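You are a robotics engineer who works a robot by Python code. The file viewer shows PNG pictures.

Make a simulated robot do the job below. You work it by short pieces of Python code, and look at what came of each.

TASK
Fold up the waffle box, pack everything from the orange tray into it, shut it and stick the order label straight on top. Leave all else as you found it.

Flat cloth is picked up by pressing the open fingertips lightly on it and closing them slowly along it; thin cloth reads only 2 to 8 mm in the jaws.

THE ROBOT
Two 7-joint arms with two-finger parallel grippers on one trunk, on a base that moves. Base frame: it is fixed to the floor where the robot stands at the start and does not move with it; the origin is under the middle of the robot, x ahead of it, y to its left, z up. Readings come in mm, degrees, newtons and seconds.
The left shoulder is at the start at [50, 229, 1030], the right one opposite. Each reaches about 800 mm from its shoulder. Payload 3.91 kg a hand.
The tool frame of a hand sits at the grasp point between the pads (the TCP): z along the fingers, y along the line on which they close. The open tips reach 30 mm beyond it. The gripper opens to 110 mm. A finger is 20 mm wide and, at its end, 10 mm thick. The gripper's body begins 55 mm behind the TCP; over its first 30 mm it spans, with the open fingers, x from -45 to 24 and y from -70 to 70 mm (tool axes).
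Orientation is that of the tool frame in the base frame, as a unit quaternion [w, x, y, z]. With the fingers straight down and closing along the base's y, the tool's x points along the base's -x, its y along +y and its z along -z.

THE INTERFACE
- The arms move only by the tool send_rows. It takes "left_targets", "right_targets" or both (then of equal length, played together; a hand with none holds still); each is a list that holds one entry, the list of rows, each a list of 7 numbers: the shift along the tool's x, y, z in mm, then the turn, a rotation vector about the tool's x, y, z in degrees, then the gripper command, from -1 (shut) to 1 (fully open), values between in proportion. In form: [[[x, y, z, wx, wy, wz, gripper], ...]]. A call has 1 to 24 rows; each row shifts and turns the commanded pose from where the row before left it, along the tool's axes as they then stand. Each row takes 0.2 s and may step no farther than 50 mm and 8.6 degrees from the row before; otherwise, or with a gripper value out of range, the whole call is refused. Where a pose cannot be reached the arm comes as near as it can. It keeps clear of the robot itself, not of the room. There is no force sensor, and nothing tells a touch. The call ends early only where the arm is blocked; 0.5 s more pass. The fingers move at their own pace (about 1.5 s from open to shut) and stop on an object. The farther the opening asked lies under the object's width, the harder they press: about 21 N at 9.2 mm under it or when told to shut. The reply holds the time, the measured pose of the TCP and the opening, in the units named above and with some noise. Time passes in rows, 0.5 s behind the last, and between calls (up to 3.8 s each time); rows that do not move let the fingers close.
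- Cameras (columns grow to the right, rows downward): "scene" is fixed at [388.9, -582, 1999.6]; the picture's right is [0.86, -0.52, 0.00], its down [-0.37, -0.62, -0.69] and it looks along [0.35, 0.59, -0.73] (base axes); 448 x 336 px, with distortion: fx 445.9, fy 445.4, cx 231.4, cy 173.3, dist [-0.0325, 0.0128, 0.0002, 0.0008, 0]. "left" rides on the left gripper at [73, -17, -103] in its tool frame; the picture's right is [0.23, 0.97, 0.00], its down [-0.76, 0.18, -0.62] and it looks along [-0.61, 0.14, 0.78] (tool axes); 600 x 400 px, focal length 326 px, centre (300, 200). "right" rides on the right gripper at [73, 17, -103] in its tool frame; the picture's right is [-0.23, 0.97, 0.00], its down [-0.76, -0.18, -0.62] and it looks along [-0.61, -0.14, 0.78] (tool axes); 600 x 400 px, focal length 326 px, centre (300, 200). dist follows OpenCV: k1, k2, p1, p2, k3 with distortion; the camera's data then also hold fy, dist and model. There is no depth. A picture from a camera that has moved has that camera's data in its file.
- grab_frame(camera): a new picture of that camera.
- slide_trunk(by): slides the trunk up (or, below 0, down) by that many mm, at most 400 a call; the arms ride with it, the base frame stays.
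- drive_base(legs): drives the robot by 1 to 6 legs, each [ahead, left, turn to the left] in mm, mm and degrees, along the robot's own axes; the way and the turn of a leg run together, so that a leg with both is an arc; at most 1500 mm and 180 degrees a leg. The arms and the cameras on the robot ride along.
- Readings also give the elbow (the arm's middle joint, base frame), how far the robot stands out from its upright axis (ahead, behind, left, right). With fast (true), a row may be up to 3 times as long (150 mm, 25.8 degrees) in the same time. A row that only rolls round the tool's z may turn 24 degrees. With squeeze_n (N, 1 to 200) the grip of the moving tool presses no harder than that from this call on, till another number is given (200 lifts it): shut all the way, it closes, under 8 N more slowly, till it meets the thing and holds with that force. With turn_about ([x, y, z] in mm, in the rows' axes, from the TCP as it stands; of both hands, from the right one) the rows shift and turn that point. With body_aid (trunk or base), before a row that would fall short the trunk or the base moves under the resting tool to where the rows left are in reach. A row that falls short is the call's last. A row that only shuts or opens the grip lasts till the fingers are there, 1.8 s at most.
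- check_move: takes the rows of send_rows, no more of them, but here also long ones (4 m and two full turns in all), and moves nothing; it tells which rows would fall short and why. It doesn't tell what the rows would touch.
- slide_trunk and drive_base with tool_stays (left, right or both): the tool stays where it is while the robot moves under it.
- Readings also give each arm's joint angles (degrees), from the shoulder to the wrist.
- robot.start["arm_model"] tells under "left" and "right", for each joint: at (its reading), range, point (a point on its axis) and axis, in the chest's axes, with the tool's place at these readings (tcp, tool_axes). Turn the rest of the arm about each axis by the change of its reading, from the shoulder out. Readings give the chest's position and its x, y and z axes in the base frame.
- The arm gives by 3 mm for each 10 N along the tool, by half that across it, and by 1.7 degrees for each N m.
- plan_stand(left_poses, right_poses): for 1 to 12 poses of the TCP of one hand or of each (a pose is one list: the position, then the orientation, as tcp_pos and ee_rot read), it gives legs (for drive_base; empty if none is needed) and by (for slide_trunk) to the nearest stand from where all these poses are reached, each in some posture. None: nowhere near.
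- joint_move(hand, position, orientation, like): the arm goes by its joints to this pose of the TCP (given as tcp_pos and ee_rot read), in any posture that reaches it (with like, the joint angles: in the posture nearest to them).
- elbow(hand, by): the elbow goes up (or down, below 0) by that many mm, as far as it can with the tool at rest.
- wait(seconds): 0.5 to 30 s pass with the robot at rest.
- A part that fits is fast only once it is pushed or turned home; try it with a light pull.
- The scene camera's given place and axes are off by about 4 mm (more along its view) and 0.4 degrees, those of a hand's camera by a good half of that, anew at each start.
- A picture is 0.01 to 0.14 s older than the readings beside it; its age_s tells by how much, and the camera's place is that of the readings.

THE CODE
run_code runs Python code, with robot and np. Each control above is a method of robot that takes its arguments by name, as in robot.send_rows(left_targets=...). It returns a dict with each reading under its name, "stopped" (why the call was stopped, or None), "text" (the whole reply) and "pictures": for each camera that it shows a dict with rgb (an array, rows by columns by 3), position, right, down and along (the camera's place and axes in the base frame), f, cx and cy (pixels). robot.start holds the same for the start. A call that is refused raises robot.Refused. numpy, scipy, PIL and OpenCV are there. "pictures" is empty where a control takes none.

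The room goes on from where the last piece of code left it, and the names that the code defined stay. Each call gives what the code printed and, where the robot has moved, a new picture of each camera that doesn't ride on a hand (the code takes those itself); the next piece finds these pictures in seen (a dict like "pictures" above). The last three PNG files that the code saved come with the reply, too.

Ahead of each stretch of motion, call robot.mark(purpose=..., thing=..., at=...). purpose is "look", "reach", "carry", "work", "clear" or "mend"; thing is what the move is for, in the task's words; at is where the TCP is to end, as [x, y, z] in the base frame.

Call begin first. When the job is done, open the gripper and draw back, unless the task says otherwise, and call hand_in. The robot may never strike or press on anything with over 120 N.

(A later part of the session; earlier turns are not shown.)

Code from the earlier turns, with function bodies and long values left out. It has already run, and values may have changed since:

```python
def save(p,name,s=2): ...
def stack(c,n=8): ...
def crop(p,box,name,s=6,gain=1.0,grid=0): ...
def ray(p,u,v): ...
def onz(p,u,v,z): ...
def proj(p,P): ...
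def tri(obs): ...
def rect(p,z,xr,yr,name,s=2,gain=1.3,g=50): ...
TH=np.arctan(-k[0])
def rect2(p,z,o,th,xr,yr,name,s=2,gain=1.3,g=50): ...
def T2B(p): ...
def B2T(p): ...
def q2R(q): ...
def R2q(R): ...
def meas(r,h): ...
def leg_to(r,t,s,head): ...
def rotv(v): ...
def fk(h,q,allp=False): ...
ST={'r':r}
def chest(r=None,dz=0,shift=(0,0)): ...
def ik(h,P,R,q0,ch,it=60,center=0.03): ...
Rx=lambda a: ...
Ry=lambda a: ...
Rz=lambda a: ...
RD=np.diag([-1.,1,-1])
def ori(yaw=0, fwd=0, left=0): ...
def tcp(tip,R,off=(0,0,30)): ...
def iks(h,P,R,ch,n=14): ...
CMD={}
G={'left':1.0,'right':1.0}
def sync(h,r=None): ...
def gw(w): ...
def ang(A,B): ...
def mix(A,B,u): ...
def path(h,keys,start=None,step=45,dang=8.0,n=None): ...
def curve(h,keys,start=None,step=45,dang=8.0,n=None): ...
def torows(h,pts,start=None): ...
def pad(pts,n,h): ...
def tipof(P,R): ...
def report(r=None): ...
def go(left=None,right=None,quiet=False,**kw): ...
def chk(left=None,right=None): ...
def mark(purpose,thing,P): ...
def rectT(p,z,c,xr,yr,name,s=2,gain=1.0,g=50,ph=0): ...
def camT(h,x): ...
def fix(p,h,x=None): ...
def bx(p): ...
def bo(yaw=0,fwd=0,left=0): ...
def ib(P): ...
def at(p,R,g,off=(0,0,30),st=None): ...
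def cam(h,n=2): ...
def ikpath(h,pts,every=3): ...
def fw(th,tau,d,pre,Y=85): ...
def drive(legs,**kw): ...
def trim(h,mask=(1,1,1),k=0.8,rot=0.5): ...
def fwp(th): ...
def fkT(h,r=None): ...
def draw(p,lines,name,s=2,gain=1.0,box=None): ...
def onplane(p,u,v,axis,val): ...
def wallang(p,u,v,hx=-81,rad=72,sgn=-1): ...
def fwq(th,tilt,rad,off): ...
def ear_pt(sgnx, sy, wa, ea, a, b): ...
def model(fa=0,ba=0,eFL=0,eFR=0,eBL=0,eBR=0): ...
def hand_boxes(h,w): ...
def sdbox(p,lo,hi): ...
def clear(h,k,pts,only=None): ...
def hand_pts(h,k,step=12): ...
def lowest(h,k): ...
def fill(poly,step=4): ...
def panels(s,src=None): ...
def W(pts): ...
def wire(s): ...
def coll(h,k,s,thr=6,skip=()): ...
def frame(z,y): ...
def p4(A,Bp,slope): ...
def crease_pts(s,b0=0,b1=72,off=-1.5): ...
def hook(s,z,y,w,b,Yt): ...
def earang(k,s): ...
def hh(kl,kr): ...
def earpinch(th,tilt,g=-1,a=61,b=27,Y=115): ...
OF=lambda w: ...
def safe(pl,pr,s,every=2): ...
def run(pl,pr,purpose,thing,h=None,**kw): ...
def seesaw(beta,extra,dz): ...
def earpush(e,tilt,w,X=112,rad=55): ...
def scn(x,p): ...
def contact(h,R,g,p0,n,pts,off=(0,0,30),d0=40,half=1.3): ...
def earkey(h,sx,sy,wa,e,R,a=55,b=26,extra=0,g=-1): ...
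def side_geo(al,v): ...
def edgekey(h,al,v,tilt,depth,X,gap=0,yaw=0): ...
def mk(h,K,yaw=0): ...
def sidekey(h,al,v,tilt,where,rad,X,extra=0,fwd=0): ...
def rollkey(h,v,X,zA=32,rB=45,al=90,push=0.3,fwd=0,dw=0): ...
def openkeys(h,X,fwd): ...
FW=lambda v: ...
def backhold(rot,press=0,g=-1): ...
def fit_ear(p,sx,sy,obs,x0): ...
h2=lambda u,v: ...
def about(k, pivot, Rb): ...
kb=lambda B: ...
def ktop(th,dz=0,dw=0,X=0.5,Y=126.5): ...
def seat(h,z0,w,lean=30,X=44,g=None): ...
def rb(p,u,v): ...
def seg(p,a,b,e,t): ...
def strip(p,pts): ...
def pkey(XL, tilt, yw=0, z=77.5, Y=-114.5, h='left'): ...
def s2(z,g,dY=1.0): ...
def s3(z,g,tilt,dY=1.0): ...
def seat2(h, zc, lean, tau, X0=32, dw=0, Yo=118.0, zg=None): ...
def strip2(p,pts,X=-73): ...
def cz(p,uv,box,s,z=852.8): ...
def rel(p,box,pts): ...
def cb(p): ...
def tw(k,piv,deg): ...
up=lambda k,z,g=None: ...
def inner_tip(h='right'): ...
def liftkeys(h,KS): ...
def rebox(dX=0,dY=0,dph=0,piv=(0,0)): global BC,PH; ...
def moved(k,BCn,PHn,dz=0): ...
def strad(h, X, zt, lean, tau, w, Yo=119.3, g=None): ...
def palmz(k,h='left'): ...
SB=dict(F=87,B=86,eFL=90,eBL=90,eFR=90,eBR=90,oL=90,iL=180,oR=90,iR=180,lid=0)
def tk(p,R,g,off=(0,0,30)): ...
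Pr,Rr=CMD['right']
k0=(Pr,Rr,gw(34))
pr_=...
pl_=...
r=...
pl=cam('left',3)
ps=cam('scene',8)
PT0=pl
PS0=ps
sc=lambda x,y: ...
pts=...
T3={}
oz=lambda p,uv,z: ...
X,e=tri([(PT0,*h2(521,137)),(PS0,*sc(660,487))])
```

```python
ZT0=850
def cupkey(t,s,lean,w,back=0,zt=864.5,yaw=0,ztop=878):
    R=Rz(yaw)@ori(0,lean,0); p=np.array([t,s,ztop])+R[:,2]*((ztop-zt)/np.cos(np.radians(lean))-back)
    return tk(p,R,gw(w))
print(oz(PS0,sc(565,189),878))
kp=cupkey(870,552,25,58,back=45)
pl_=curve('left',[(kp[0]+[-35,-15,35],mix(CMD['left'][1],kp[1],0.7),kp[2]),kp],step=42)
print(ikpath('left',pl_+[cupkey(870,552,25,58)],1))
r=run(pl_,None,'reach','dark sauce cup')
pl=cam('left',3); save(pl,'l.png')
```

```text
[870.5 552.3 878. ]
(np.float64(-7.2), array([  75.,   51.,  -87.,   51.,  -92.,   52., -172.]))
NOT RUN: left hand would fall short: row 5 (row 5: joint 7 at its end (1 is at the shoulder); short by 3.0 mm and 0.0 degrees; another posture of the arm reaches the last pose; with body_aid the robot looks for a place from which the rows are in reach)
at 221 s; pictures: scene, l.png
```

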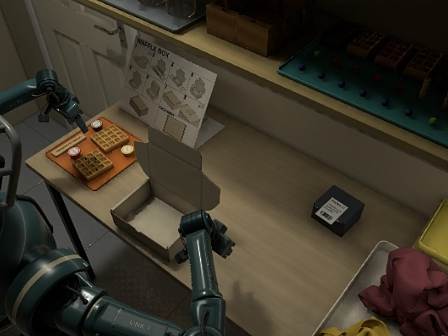

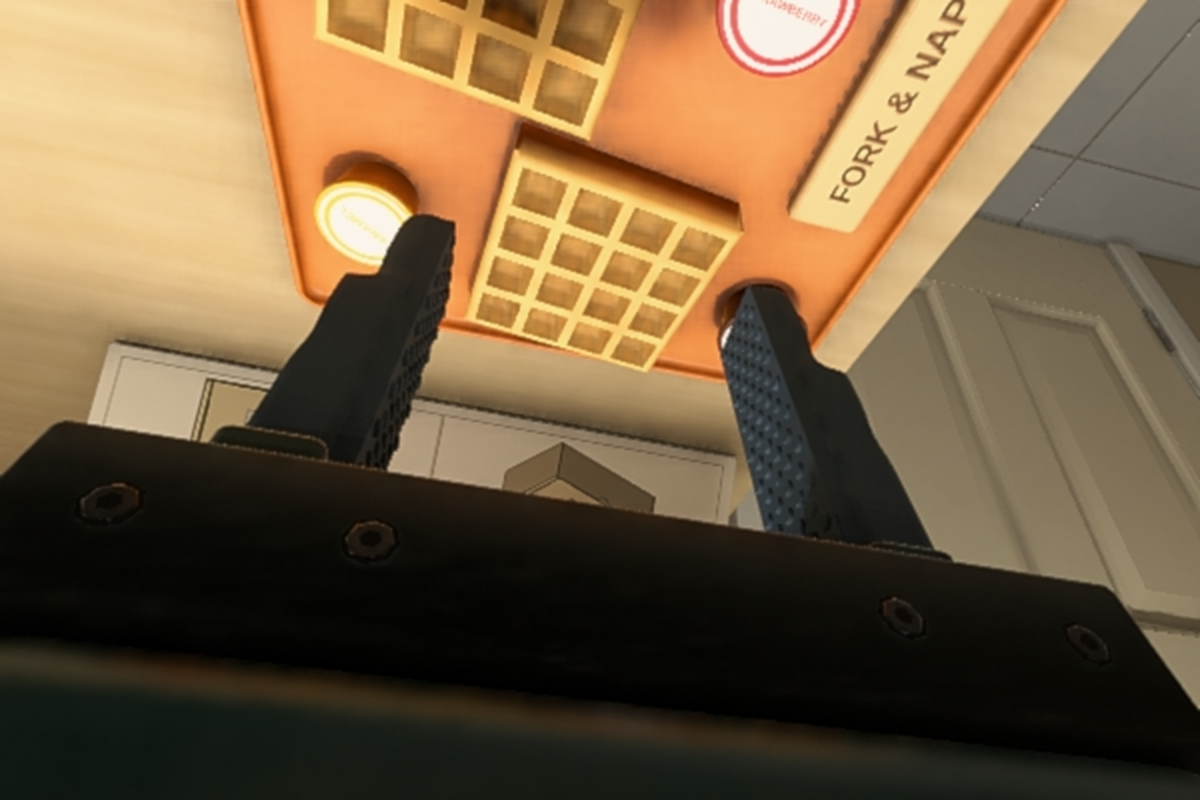

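```python
for a,b in(((1064,0),(815,348)),): print('tray left rim',oz(PT0,h2(*a),860),oz(PT0,h2(*b),860))
X,e=tri([(PT0,*h2(303,297)),(PS0,*sc(1105,400))]); 
print('tray right rim',oz(PT0,h2(237,0),860),oz(PT0,h2(297,290),860),'scene',oz(PS0,sc(560,853),860),oz(PS0,sc(968,545),860))
kp=cupkey(870,552,25,58,back=45,yaw=20,zt=866)
pl_=curve('left',[(kp[0]+[-35,-15,35],mix(CMD['left'][1],kp[1],0.7),kp[2]),kp],step=42)
print(ikpath('left',pl_+[cupkey(870,552,25,58,yaw=20,zt=866)],1))
r=run(pl_,None,'reach','dark sauce cup')
pl=cam('left',3); save(pl,'l.png')
```

```text
tray left rim [701.3 590.5 860. ] [886.3 591.7 860. ]
tray right rim [771.3 303.4 860. ] [921.5 303.  860. ] scene [655.  298.5 860. ] [844.7 300.1 860. ]
(np.float64(22.3), array([  78.,   50.,  -93.,   55., -102.,   54., -148.]))
["left joints allow a turn about the tool's z of: [20.0, -340.0]"]
left tip [857.6 544.6 903.5] dev [ 0.3 -2.9 -3.3] rot [0.1 0.  0.2] w 57.8 q [63, 52, -58, 66, -122, 70, -149]
right tip [ 687.5 -236.4  974.4] dev [ 0.9 -0.9 -0.6] rot [ 0.1  0.  -0.1] w 34.3 q [88, 75, -90, 123, -111, 73, -128]
t 223.1 stopped None chest [ 233.    78.3 1183.2]
at 223 s; pictures: scene, l.png
```

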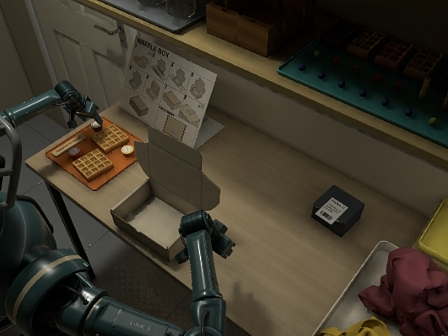

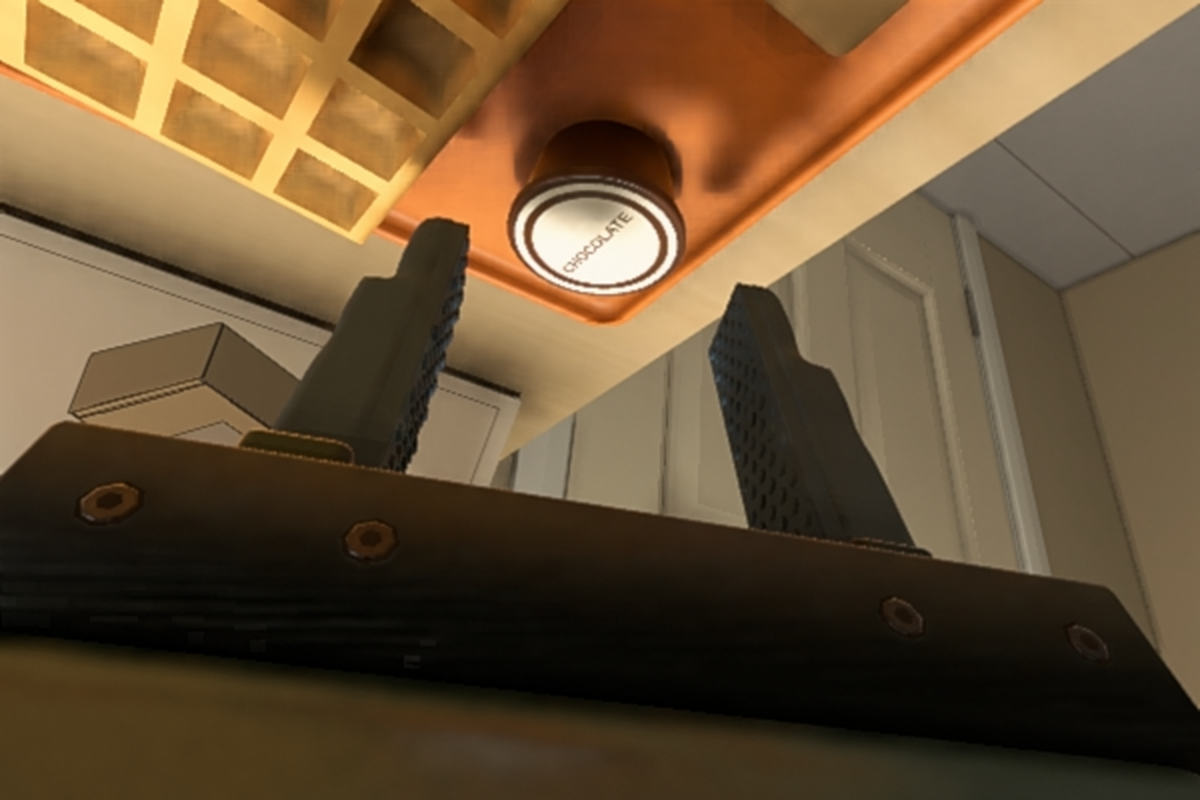

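```python
X,e=tri([(pl,*h2(597,237)),(PS0,*sc(565,189))]); print(B2T(X),e)
X2,e=tri([(pl,*h2(362,243)),(PT0,*h2(645,371))]); print('W2 fl',B2T(X2),e)
X2,e=tri([(pl,*h2(838,57)),(PT0,*h2(851,232))]); print('pk fl',B2T(X2),e)
def circ(p,uvs,z):
    q=np.array([oz(p,h2(*a),z)[:2] for a in uvs]); A=np.c_[2*q,np.ones(len(q))]; s=np.linalg.lstsq(A,(q**2).sum(1),rcond=None)[0]
    return s[:2].round(1),round(2*np.sqrt(s[2]+s[0]**2+s[1]**2),1)
for z in (877,879,881): print(z,circ(pl,[(508,228),(686,245),(600,297),(540,276),(660,283),(595,178)],z))
print('foot',circ(pl,[(543,150),(565,128),(600,120),(640,130),(668,158)],854))
```

```text
[868.79027311 549.47628825 880.        ] [0.5, 0.5]
W2 fl [912.32065903 499.62044103 878.5       ] [0.3, 0.3]
pk fl [809.6625488  571.51176459 858.        ] [0.1, 0.1]
877 (array([873.6, 552.1]), np.float64(46.6))
879 (array([871.5, 551. ]), np.float64(45.9))
881 (array([869.3, 549.9]), np.float64(45.1))
foot (array([872.1, 551.2]), np.float64(36.9))
at 223 s; pictures: none, as the robot has not moved
```

```python
trim('left',k=1,rot=1)
kg=cupkey(871,551,25,58,yaw=20,zt=866.5,ztop=879)
pl_=path('left',[kg],step=24)
r=run(pl_+[(kg[0],kg[1],gw(30))],None,'reach','dark sauce cup',squeeze_n=8)
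print(r['left_width'])
pl=cam('left',2); save(pl,'l.png')
```

```text
["left joints allow a turn about the tool's z of: [20.0, -340.0]"]
left tip [876.3 554.7 868.8] dev [-0.2  1.8  2.3] rot [-0.3  0.   0.2] w 45.9 q [62, 47, -59, 54, -121, 64, -154]
right tip [ 687.5 -236.4  974.4] dev [ 0.9 -0.9 -0.6] rot [ 0.1  0.  -0.1] w 34.3 q [88, 75, -90, 123, -111, 73, -128]
t 225.0 stopped None chest [ 233.    78.3 1183.2]
45.9
at 225 s; pictures: scene, l.png
```

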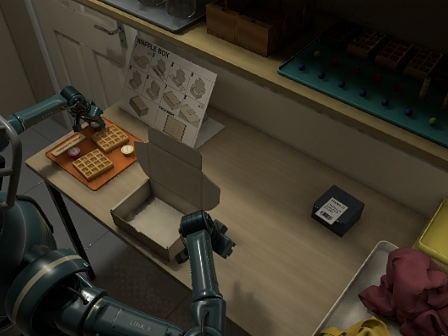

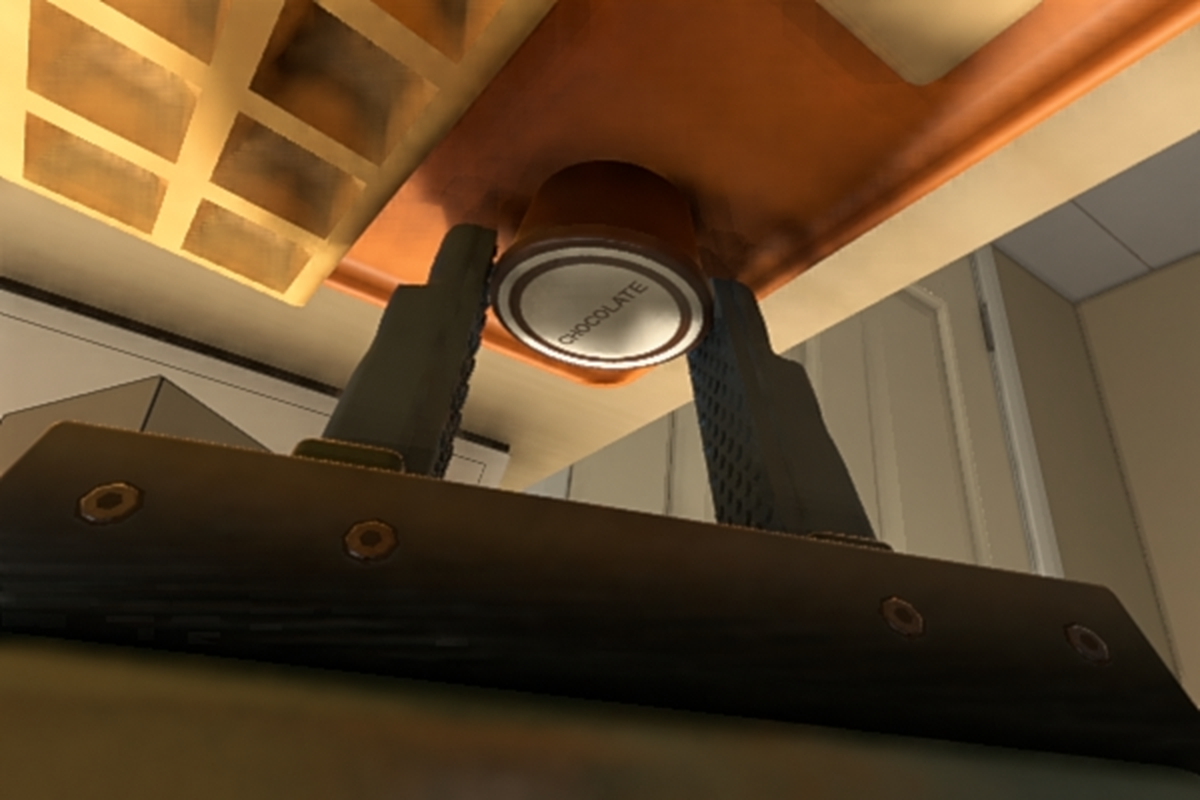

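```python
c,d=circ(pl,[(492,295),(713,320),(605,369),(530,345),(680,353),(600,238)],879); print(c,d)
Pm,Rm=meas(ST['r'],'left'); OFF=Rm.T@(np.r_[c,879]-Pm); print('cup top in tool',OFF.round(1))
def held(X,Y,z,lean,yaw=0,g=None,off=None): return at([X,Y,z],bo(0,0,0)@RD.T@Rz(yaw)@ori(0,lean,0),G['left'] if g is None else g,OFF if off is None else off)
P,R=CMD['left']; g=G['left']
keys=[(P+[-6,-2,30],R,g),tk([810,490,950],Rz(16)@ori(0,25,0),g),tk([715,270,975],Rz(8)@ori(0,25,0),g),held(12,20,128,25),held(30,-52,112,25),held(44,-58,72,25),held(48,-58,50,25)]
pl_=curve('left',keys,step=48)
safe(pl_,None,SB,1); print(ikpath('left',pl_,2))
r=run(pl_,None,'carry','dark sauce cup')
pl=cam('left',3); draw(pl,wire(SB),'l.png',2,1.2)
```

```text
[866.9 551.5] 44.5
cup top in tool [ 4.7  0.2 16.6]
rows 16 hand-hand 69.1 low {'left': 35.6, 'right': 1000000000.0} near {}
(np.float64(17.1), array([  88.,   -6., -105.,   75., -114.,   73.,  -90.]))
["left joints allow a turn about the tool's z of: [80.0, -290.0]"]
left tip [747.6 -27.9 893. ] dev [-0.8 -0.8  3.2] rot [-0.4 -0.   0.1] w 45.9 q [71, -5, -84, 75, -135, 87, -100]
right tip [ 687.5 -236.4  974.3] dev [ 0.9 -0.9 -0.7] rot [ 0.1  0.  -0.1] w 34.3 q [88, 75, -90, 123, -111, 73, -128]
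t 228.8 stopped None chest [ 232.2   78.  1184.7]
at 229 s; pictures: scene, l.png
```

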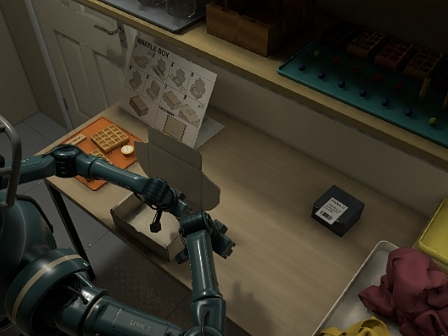

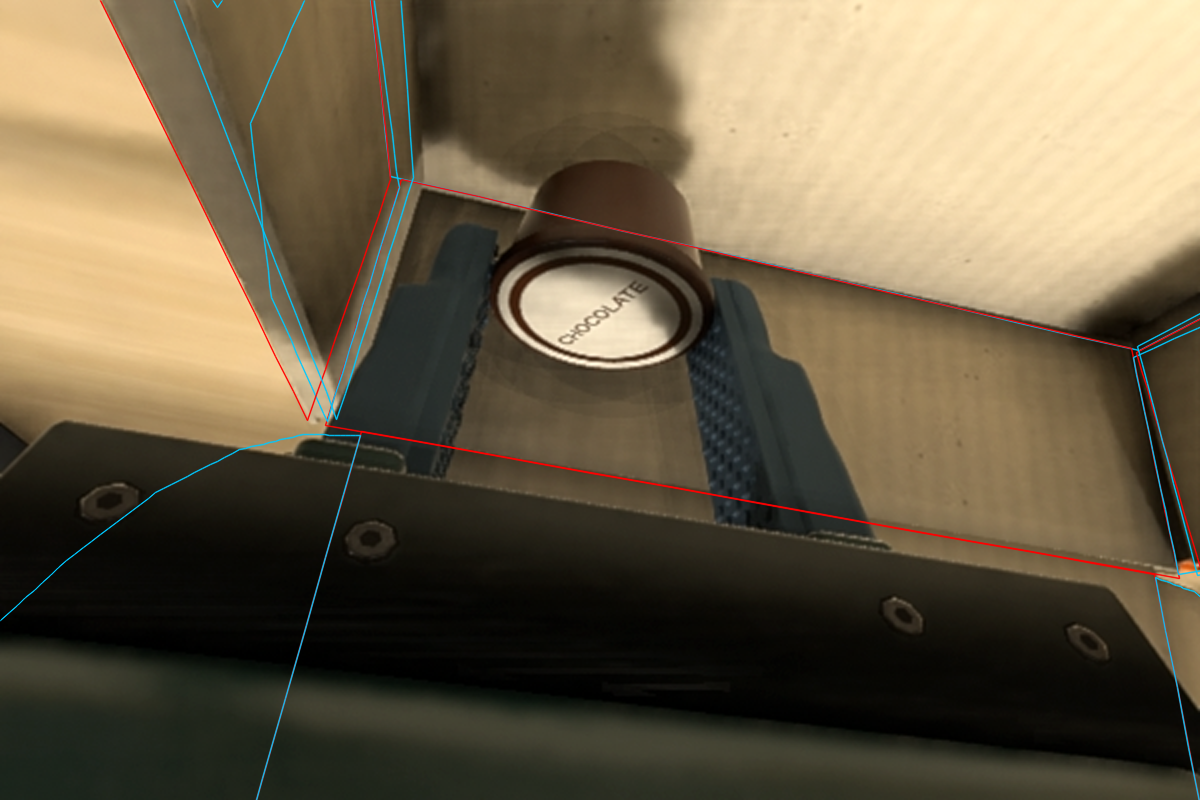

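```python
trim('left',k=1,rot=1)
k=held(48.5,-58,28.3,25); print(tipof(*k[:2]))
r=run(path('left',[k],step=13),None,'carry','dark sauce cup')
ko=(k[0],k[1],gw(57))
if abs(tipof(*meas(r,'left'))[2]-868.3)<2.5:
    kp=cupkey(847,350,18,58,back=45,zt=866.5,ztop=879)
    pl_=[ko]+curve('left',[(k[0]+[-12,1,35],k[1],gw(57)),at([15,-40,98],k[1],gw(57)),tk([712,170,960],ori(0,21,0),gw(57)),tk([735,300,950],ori(0,19,0),gw(57)),(kp[0],kp[1],gw(57))],start=ko,step=48)
    safe(pl_,None,SB,1); print(ikpath('left',pl_,2))
    mark('clear','dark sauce cup',k[0]); go(pl_[:1],None,quiet=True)
    r=run(pl_[1:],None,'reach','yellow sauce cup')
pl=cam('left',3); save(pl,'l.png'); ps=cam('scene',3); draw(ps,wire(SB),'s.png',6,1.8,(90,110,250,280))
```

```text
[748.90575657 -26.92489441 868.10422868]
["left joints allow a turn about the tool's z of: [80.0, -290.0]"]
left tip [749.6 -26.7 869.2] dev [0.9 0.2 1.2] rot [0.  0.3 0.1] w 45.9 q [70, -5, -86, 73, -136, 85, -100]
right tip [ 687.6 -236.5  974.5] dev [ 1.  -1.1 -0.5] rot [ 0.1  0.  -0.1] w 34.3 q [88, 75, -90, 123, -111, 73, -128]
t 229.7 stopped None chest [ 232.3   78.  1184.7]
rows 13 hand-hand 75.9 low {'left': 13.9, 'right': 1000000000.0} near {('left', 'iR'): (4.3, 'f-', 0)}
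(np.float64(16.8), array([  86.,   45.,  -96.,   80., -103.,   67., -140.]))
["left joints allow a turn about the tool's z of: [80.0, -290.0]"]
["left joints allow a turn about the tool's z of: [30.0, -340.0]"]
left tip [838.8 350.2 912.6] dev [1.8 0.1 3.4] rot [ 0.4  0.2 -0.5] w 56.6 q [71, 43, -71, 80, -115, 79, -145]
right tip [ 687.6 -236.5  974.4] dev [ 1.  -1.  -0.6] rot [ 0.1  0.  -0.1] w 34.3 q [88, 75, -90, 123, -111, 73, -128]
t 233.7 stopped None chest [ 233.6   78.1 1181.3]
at 234 s; pictures: scene, l.png, s.png
```

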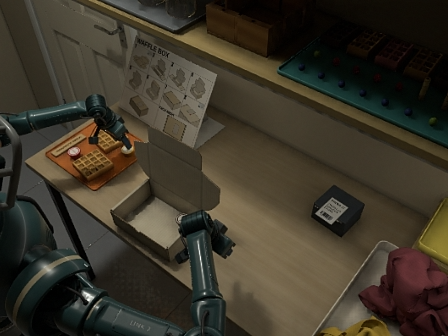

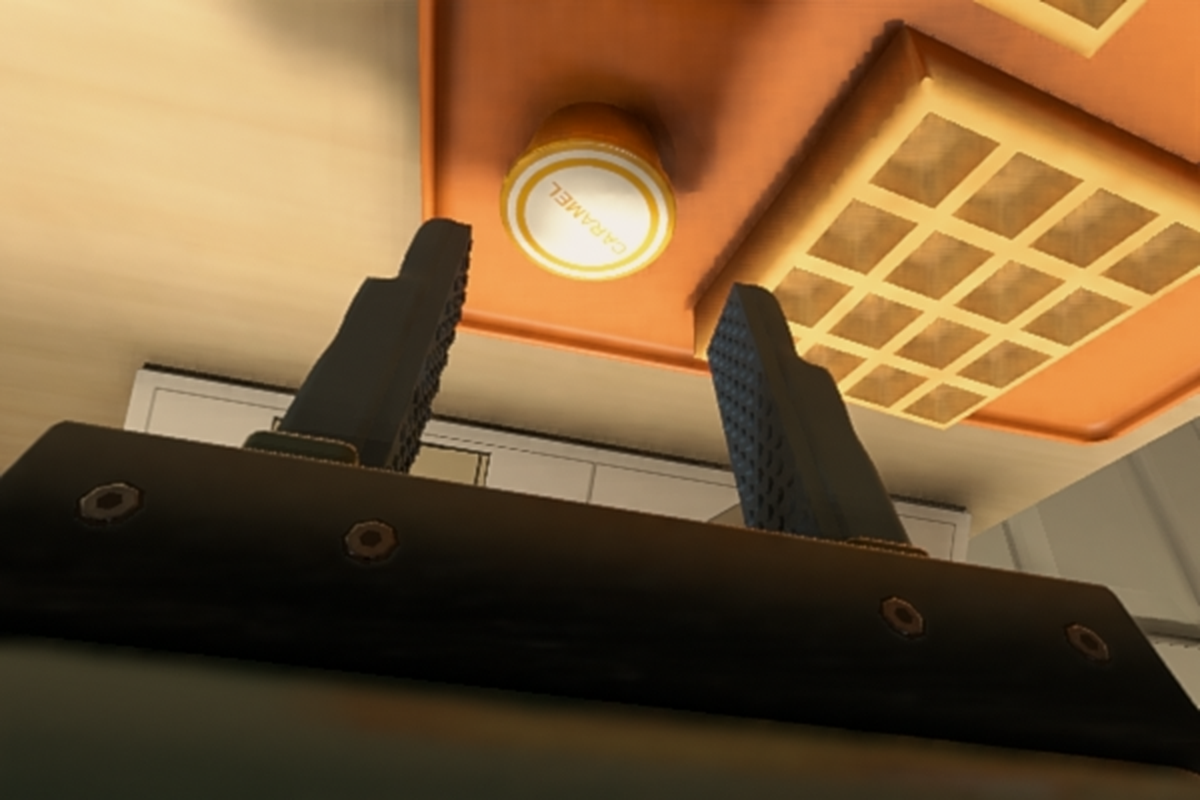

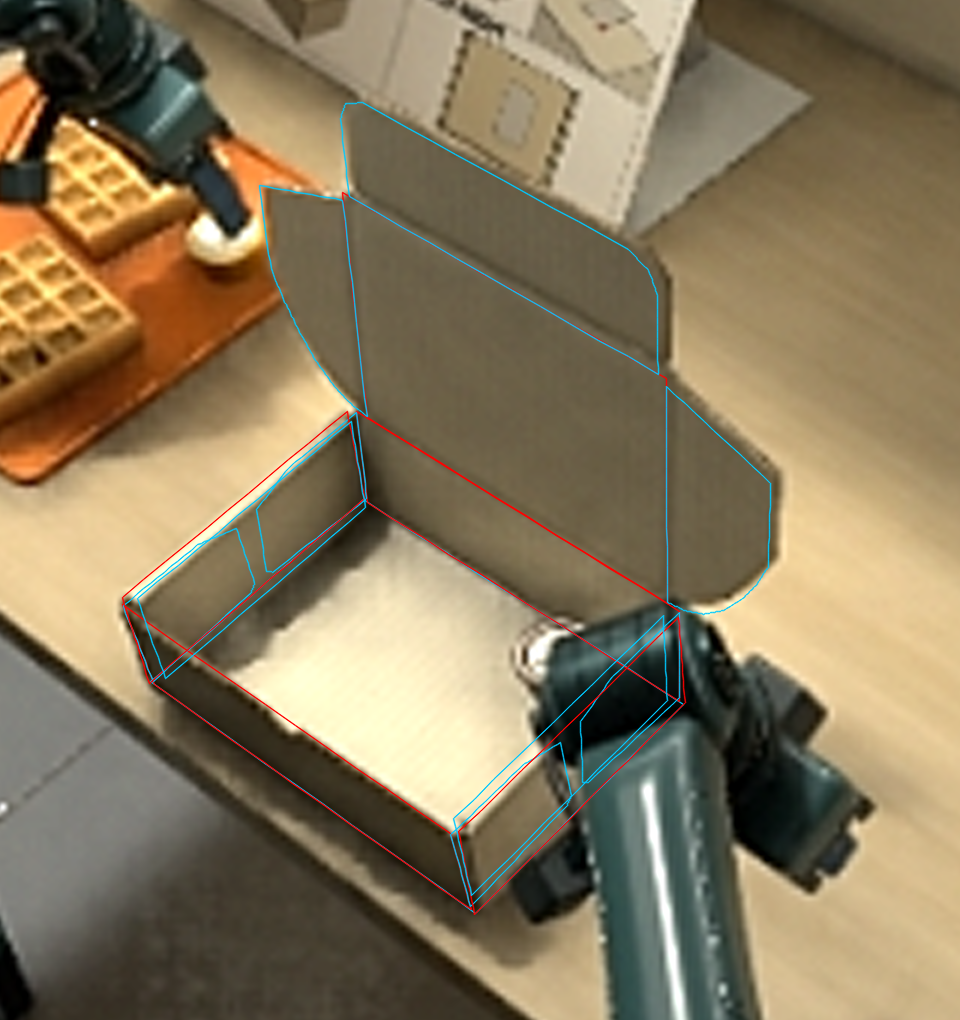

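```python
PT1=pl
for z in (877,879): print(z,circ(pl,[(501,200),(678,218),(592,282),(530,257),(655,264),(590,141)],z))
for n,a,b in(('W2 nr',(926,76),(511,159)),('W2 fl',(945,428),(645,371)),('W1 fr',(1088,58),(316,38))):
    X,e=tri([(pl,*h2(*a)),(PT0,*h2(*b))]); print(n,B2T(X).round(1),e)
c,d=circ(pl,[(501,200),(678,218),(592,282),(530,257),(655,264),(590,141)],878)
trim('left',k=1,rot=1)
kg=cupkey(c[0],c[1],18,57,zt=866.5,ztop=878)
r=run(path('left',[kg],step=24)+[(kg[0],kg[1],gw(30))],None,'reach','yellow sauce cup',squeeze_n=8)
Pm,Rm=meas(ST['r'],'left'); OFF=Rm.T@(np.r_[c,878]-Pm); print('cup top in tool',OFF.round(1),r['left_width'])
if 43<r['left_width']<48:
    P,R=CMD['left']; g=G['left']
    keys=[(P+[-6,-1,30],R,g),tk([770,325,950],R,g),tk([705,200,975],R,g),held(-2,30,126,18),held(-2,-32,100,18),held(-1,-40,58,18)]
    pl_=curve('left',keys,step=48); safe(pl_,None,SB,1)
    r=run(pl_,None,'carry','yellow sauce cup')
pl=cam('left',3); draw(pl,wire(SB),'l.png',2,1.2)
```

```text
877 (array([848.7, 348.8]), np.float64(46.7))
879 (array([846.9, 348.6]), np.float64(46.0))
W2 nr [796.3 410.6 876.6] [3.1, 3.1]
W2 fl [915.3 500.5 874.3] [1.0, 1.0]
W1 fr [738.  369.2 960.2] [12.3, 12.3]
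["left joints allow a turn about the tool's z of: [30.0, -340.0]"]
left tip [852.9 349.8 865.2] dev [ 1.3  1.1 -1.3] rot [ 0.  -0.1  0. ] w 45.8 q [68, 40, -72, 73, -117, 72, -147]
right tip [ 687.5 -236.4  974.5] dev [ 0.9 -0.9 -0.5] rot [ 0.1  0.  -0.1] w 34.3 q [88, 75, -90, 123, -111, 73, -128]
t 236.2 stopped None chest [ 233.6   78.1 1181.3]
cup top in tool [ 0.9 -1.1 16.2] 45.8
rows 11 hand-hand 89.5 low {'left': 42.1, 'right': 1000000000.0} near {}
["left joints allow a turn about the tool's z of: [80.0, -290.0]"]
left tip [695.7  -9.6 897.8] dev [ 1.6 -0.3  2.6] rot [-0.3 -0.1  0.1] w 45.8 q [71, 0, -83, 86, -127, 93, -96]
right tip [ 687.5 -236.5  974.4] dev [ 0.9 -1.  -0.6] rot [ 0.1  0.  -0.1] w 34.3 q [88, 75, -90, 123, -111, 73, -128]
t 239.0 stopped None chest [ 232.4   79.  1185. ]
at 239 s; pictures: scene, l.png
```

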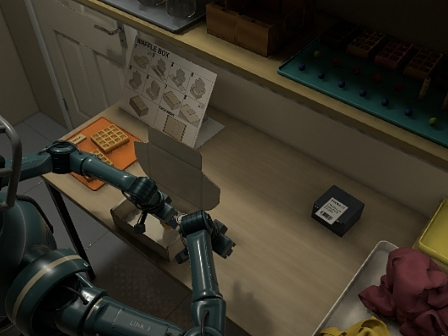

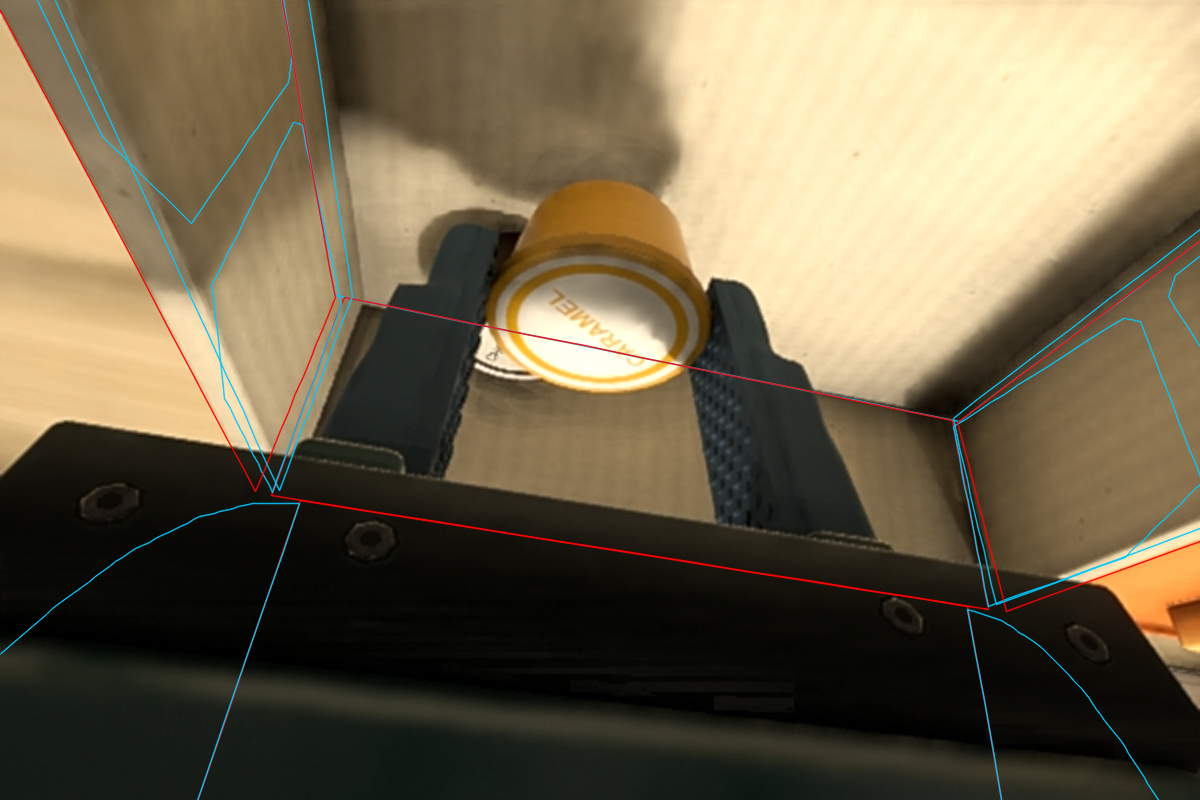

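```python
print('dark far edge',onplane(pl,*h2(515,381),2,27.5))
trim('left',k=1,rot=1)
k=held(2,-40,27.3,18); print(tipof(*k[:2]))
r=run(path('left',[k],step=16),None,'carry','yellow sauce cup')
ko=(k[0],k[1],gw(57))
if abs(tipof(*meas(r,'left'))[2]-865)<2.6:
    kp=cupkey(719,494,10,56,back=45,zt=866.5,ztop=878,yaw=8)
    pl_=[ko]+curve('left',[(k[0]+[-8,1,35],k[1],gw(57)),at([-15,-20,98],k[1],gw(57)),tk([690,190,962],ori(0,15,0),gw(57)),tk([705,420,945],Rz(6)@ori(0,11,0),gw(57)),(kp[0],kp[1],gw(57))],start=ko,step=48)
    safe(pl_,None,SB,1); print(ikpath('left',pl_,2))
    mark('clear','yellow sauce cup',k[0]); go(pl_[:1],None,quiet=True)
    r=run(pl_[1:],None,'reach','pink sauce cup')
pl=cam('left',3); save(pl,'l.png'); ps=cam('scene',3); draw(ps,wire(SB),'s.png',6,1.8,(90,110,250,280))
```

```text
dark far edge [ 73.2 -53.1  27.5]
[697.09877099  -9.03201565 864.47701547]
["left joints allow a turn about the tool's z of: [80.0, -290.0]"]
left tip [698.   -8.6 863.5] dev [ 0.8  0.5 -1. ] rot [-0.2 -0.1  0.2] w 45.8 q [69, 0, -86, 84, -130, 89, -96]
right tip [ 687.4 -236.4  974.6] dev [ 0.8 -0.9 -0.4] rot [ 0.1  0.  -0.1] w 34.3 q [88, 75, -90, 123, -111, 73, -128]
t 240.0 stopped None chest [ 232.3   79.3 1185.1]
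rows 14 hand-hand 87.9 low {'left': 11.4, 'right': 1000000000.0} near {}
(np.float64(21.3), array([  79.,   72.,  -87.,   97., -100.,   75., -146.]))
["left joints allow a turn about the tool's z of: [80.0, -290.0]"]
["left joints allow a turn about the tool's z of: [20.0, -320.0]"]
left tip [713.4 493.7 908.8] dev [ 0.1  0.4 -2.1] rot [ 0.2  0.  -0.1] w 56.9 q [64, 71, -69, 97, -104, 79, -147]
right tip [ 687.5 -236.5  974.5] dev [ 0.9 -1.  -0.5] rot [ 0.1  0.  -0.1] w 34.3 q [88, 75, -90, 123, -111, 73, -128]
t 243.9 stopped None chest [ 233.9   79.4 1184.4]
at 244 s; pictures: scene, l.png, s.png
```

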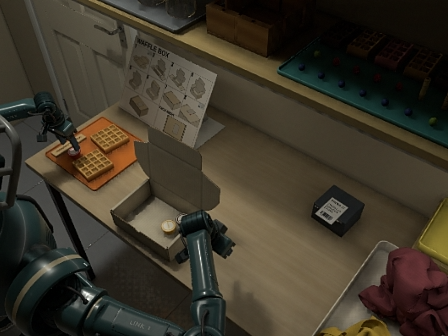

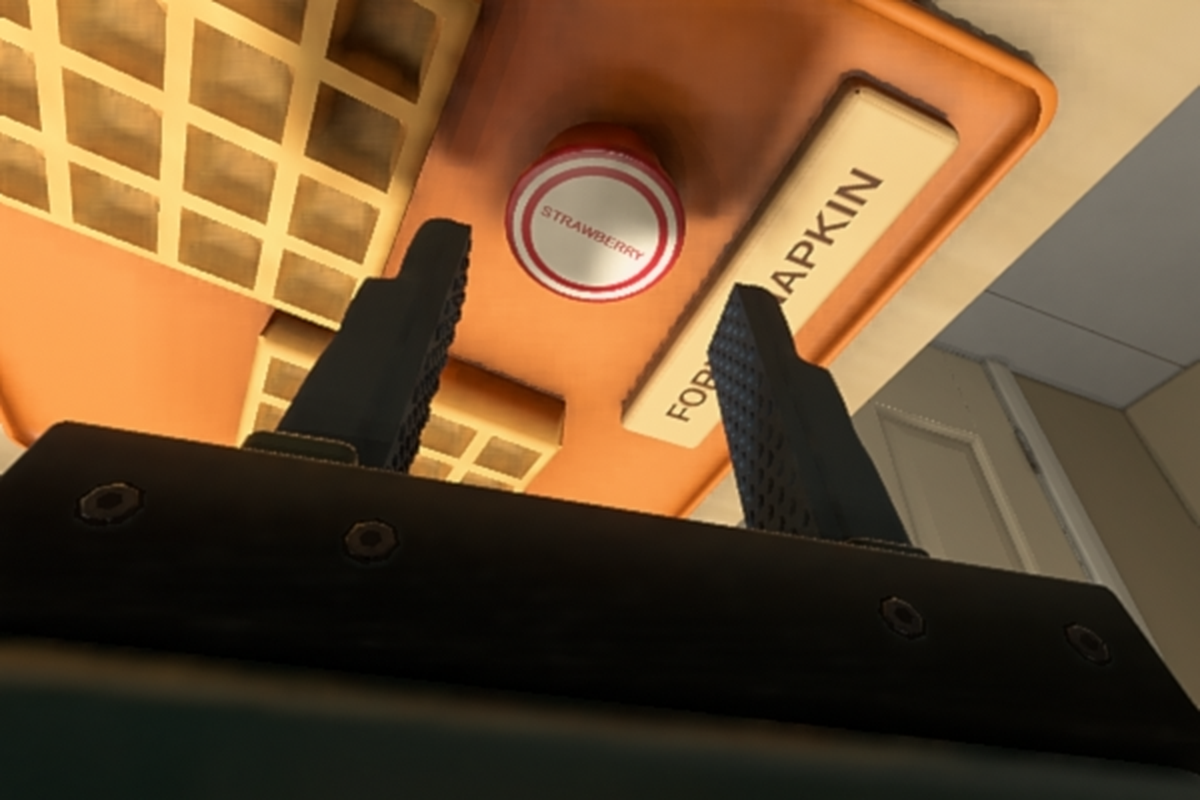

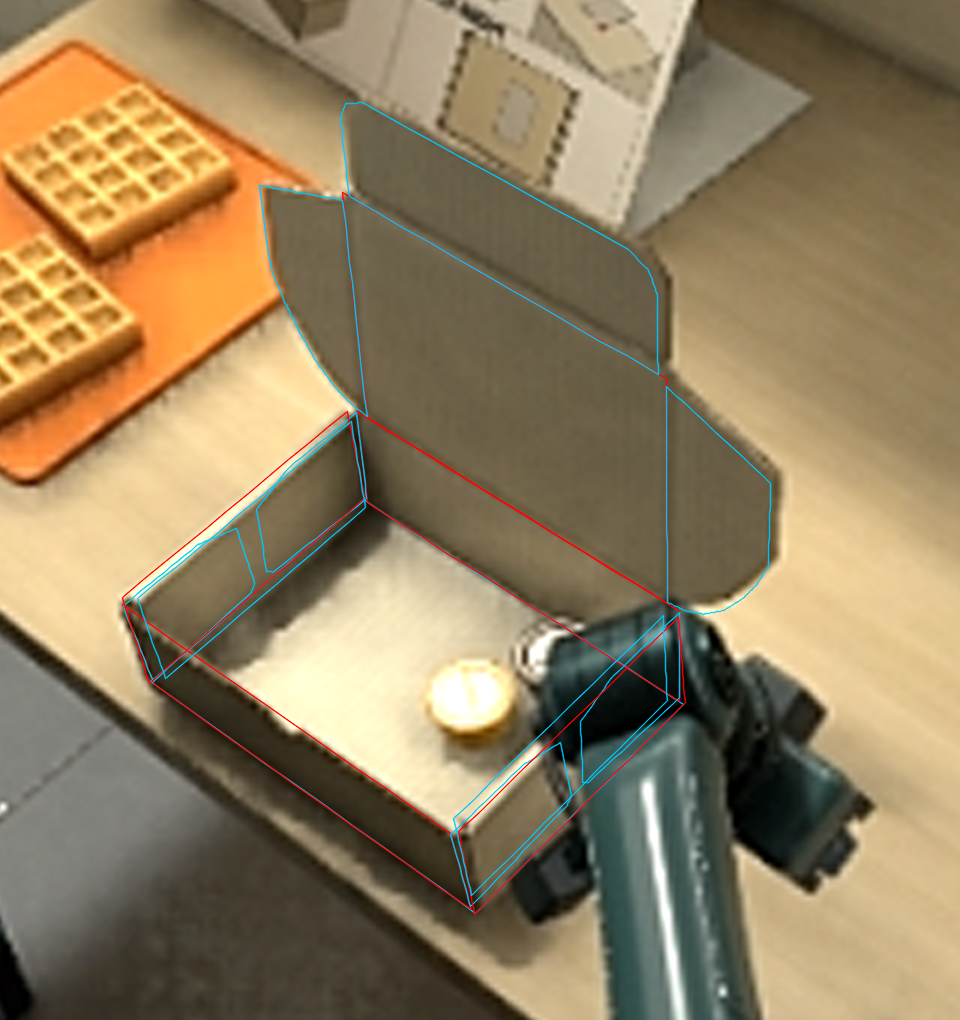

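```python
PT2=pl
uv=[(505,218),(686,232),(600,303),(535,280),(660,281),(595,148)]
for z in (877,879): print(z,circ(pl,uv,z))
c,d=circ(pl,uv,878)
print('waffle edge',[oz(pl,h2(*a),873) for a in((481,0),(385,275))])
for n,a,b in(('pk fr',(623,428),(789,215)),('pk fl',(696,449),(851,232)),('W2 nl',(563,443),(743,233))):
    X,e=tri([(pl,*h2(*a)),(PT0,*h2(*b))]); print(n,B2T(X).round(1),e)
for n,a,b in(('pk nr',(860,84),(160,508)),('pk nl',(962,132),(105,473))):
    X,e=tri([(pl,*h2(*a)),(PS0,*sc(*b))]); print(n,B2T(X).round(1),e)
trim('left',k=1,rot=1)
kg=cupkey(c[0],c[1]+0.5,10,57,zt=867,ztop=878,yaw=3); print([ (kg[0]+kg[1]@np.array([x,y,30])).round(1) for x in(-10,10) for y in(-38.5,38.5)])
```

```text
877 (array([720.1, 492.9]), np.float64(46.6))
879 (array([718.7, 492.5]), np.float64(45.8))
waffle edge [array([679.5, 452.5, 873. ]), array([759.2, 442.7, 873. ])]
pk fr [801.5 534.6 868.3] [0.7, 0.7]
pk fl [804.4 566.5 866.1] [0.7, 0.7]
W2 nl [810.3 515.3 875.8] [1.4, 1.4]
pk nr [665.7 534.  871.6] [0.5, 0.5]
pk nl [663.2 559.5 876.6] [0.8, 0.8]
[array([733.2, 455.4, 868.7]), array([729.2, 532.3, 868.7]), array([713.5, 454.3, 865.3]), array([709.5, 531.2, 865.3])]
at 244 s; pictures: none, as the robot has not moved
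```

```python
kg=cupkey(c[0],c[1]-0.7,10,53.5,zt=867,ztop=878,yaw=3)
r=run(path('left',[kg],step=22)+[(kg[0],kg[1],gw(30))],None,'reach','pink sauce cup',squeeze_n=8)
Pm,Rm=meas(ST['r'],'left'); OFF=Rm.T@(np.r_[c,878]-Pm); OFF[1]=0; print('cup top in tool',OFF.round(1),r['left_width']); zpick=tipof(Pm,Rm)[2]
if 43<r['left_width']<48:
    P,R=CMD['left']; g=G['left']
    keys=[(P+[-3,-1,32],R,g),tk([705,420,950],R,g),tk([680,200,975],ori(0,10,0),g),held(-35,20,126,10),held(-42,-50,104,10),held(-44,-58,58,10)]
    pl_=curve('left',keys,step=48); safe(pl_,None,SB,1)
    r=run(pl_,None,'carry','pink sauce cup')
pl=cam('left',3); draw(pl,wire(SB),'l.png',2,1.2)
```

```text
["left joints allow a turn about the tool's z of: [20.0, -330.0]"]
left tip [721.4 493.3 866.7] dev [ 0.   1.3 -0.3] rot [-0.2 -0.   0.2] w 45.7 q [61, 69, -71, 93, -105, 73, -153]
right tip [ 687.5 -236.4  974.4] dev [ 0.9 -0.9 -0.6] rot [ 0.1  0.  -0.1] w 34.3 q [88, 75, -90, 123, -111, 73, -128]
t 245.4 stopped None chest [ 234.    79.5 1184.3]
cup top in tool [-0.   0.  18.5] 45.7
rows 13 hand-hand 67.1 low {'left': 44.9, 'right': 1000000000.0} near {}
["left joints allow a turn about the tool's z of: [80.0, -280.0]"]
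left tip [650.7 -29.1 895.3] dev [ 2.1  0.4 -1.4] rot [-0.4 -0.1  0.3] w 45.7 q [76, -3, -88, 86, -115, 91, -90]
right tip [ 687.5 -236.3  974.6] dev [ 0.9 -0.9 -0.4] rot [ 0.1  0.  -0.1] w 34.3 q [88, 75, -90, 123, -111, 73, -128]
t 248.5 stopped None chest [ 232.6   78.9 1183.3]
at 248 s; pictures: scene, l.png
```

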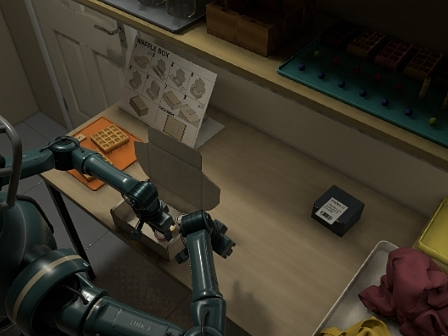

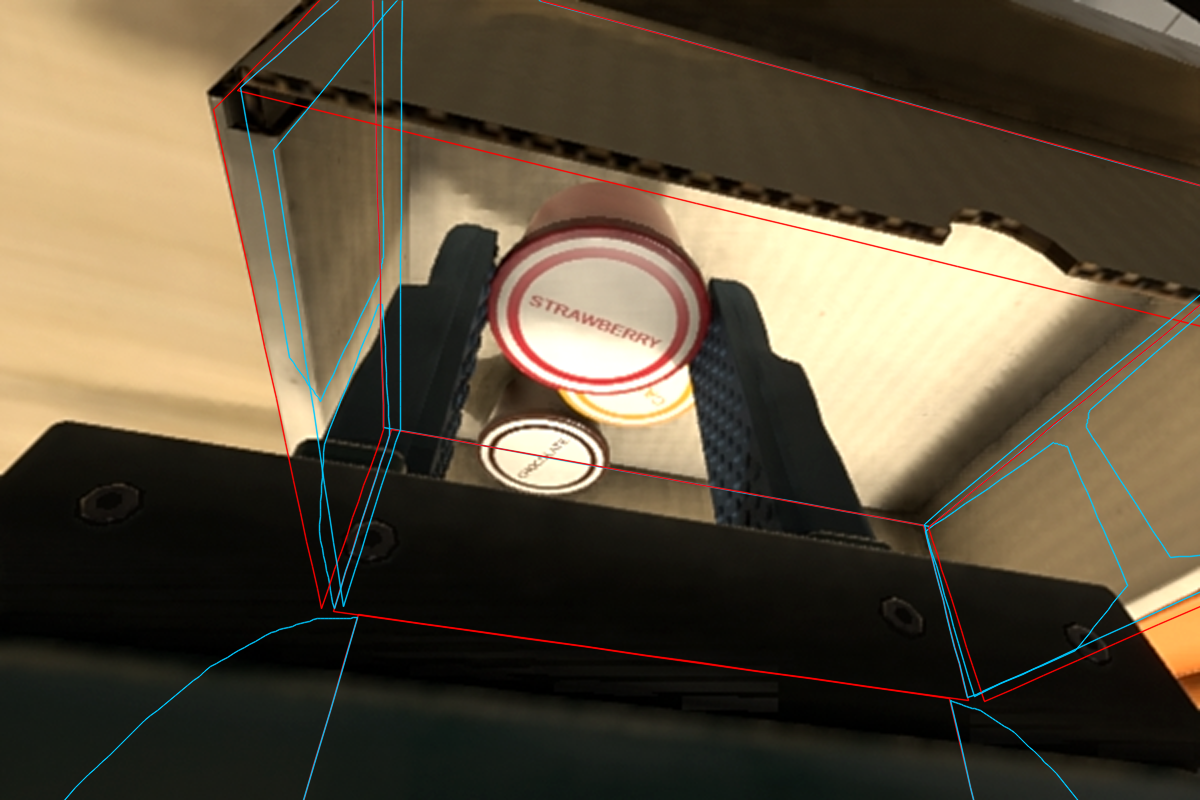

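```python
print('dark',[onplane(pl,*h2(*a),2,27) for a in((543,457),)],'yellow far',onplane(pl,*h2(625,426),2,27))
def wkey(t,s,yaw,lean,w,back=0,zt=860.5,zmid=867):
    R=Rz(yaw)@ori(0,lean,0); p=np.array([t,s,zmid])+R[:,2]*((zmid-zt)/np.cos(np.radians(lean))-back)
    return tk(p,R,gw(w))
q0=[64,71,-69,97,-104,79,-147]
for nm,k in(('W1',wkey(725,396,-8,0,110)),('W2 12',wkey(855,456,-8,12,110)),('W2 20',wkey(855,456,-8,20,110)),('W2 28',wkey(855,456,-8,28,110)),('place',tk(bx([0,46,10]),Rz(91.5)@ori(0,0,0),1)),('place20',tk(bx([0,46,10]),Rz(91.5)@ori(0,20,0),1))):
    q,e,m=ik('left',k[0],k[1],q0,chest(),80); print(nm,q.round(0),round(e,1),m.min().round(0))
trim('left',k=1,rot=1)
k=held(-44,-58,26.6,10); print(tipof(*k[:2]))
r=run(path('left',[k],step=16),None,'carry','pink sauce cup')
ko=(k[0],k[1],gw(56))
if abs(tipof(*meas(r,'left'))[2]-865.2)<2.6:
    kp=wkey(725,396,-8,0,110,back=62)
    pl_=[ko]+curve('left',[(k[0]+[-4,1,35],k[1],gw(56)),at([-45,-40,98],k[1],gw(56)),tk([675,190,962],ori(0,5,0),1),tk([715,360,945],Rz(-7)@ori(0,1,0),1),kp],start=ko,step=48)
    safe(pl_,None,SB,1); print(ikpath('left',pl_,2))
    mark('clear','pink sauce cup',k[0]); go(pl_[:1],None,quiet=True)
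    r=run(pl_[1:],None,'reach','near waffle')
pl=cam('left',3); save(pl,'l.png'); ps=cam('scene',3); draw(ps,wire(SB),'s.png',6,1.8,(90,110,250,280))
```

```text
dark [array([ 46.5, -57.7,  27. ])] yellow far [ 22.5 -35.5  27. ]
W1 [  80.   55.  -94.   89.  -96.   77. -152.] 0.0 20.0
W2 12 [  79.   43.  -91.   55.  -93.   67. -172.] 3.6 0.0
W2 20 [  78.   49.  -91.   65.  -96.   57. -170.] 0.0 2.0
W2 28 [  78.   54.  -95.   73. -100.   46. -165.] 0.0 7.0
place [  84.   12. -101.   85.  -95.   78.  -14.] 0.0 35.0
place20 [  87.   -3. -109.   70.  -92.   91.  -14.] 0.0 20.0
[648.52646504 -29.37350344 865.26006477]
["left joints allow a turn about the tool's z of: [80.0, -290.0]"]
left tip [647.1 -27.5 866.1] dev [-1.6  1.7  0.8] rot [ 0.4 -0.3 -0.1] w 45.7 q [73, -3, -91, 84, -117, 89, -90]
right tip [ 687.5 -236.5  974.5] dev [ 0.9 -1.  -0.5] rot [ 0.1  0.  -0.1] w 34.3 q [88, 75, -90, 123, -111, 73, -128]
t 249.3 stopped None chest [ 232.7   78.9 1183.3]
rows 12 hand-hand 67.4 low {'left': 13.5, 'right': 1000000000.0} near {('left', 'iR'): (5.0, 'f-', 0)}
(np.float64(18.5), array([  88.,   57.,  -95.,   92.,  -91.,   84., -152.]))
["left joints allow a turn about the tool's z of: [80.0, -290.0]"]
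["left joints allow a turn about the tool's z of: [20.0, -320.0]"]
left tip [724.6 393.9 925.6] dev [-0.4 -2.3  3.1] rot [ 0.5 -0.   0.1] w 110.1 q [74, 56, -75, 93, -99, 92, -152]
right tip [ 687.4 -236.6  974.5] dev [ 0.8 -1.1 -0.5] rot [ 0.1  0.  -0.1] w 34.3 q [88, 75, -90, 123, -111, 73, -128]
t 252.6 stopped None chest [ 232.5   77.6 1184.4]
at 253 s; pictures: scene, l.png, s.png
```

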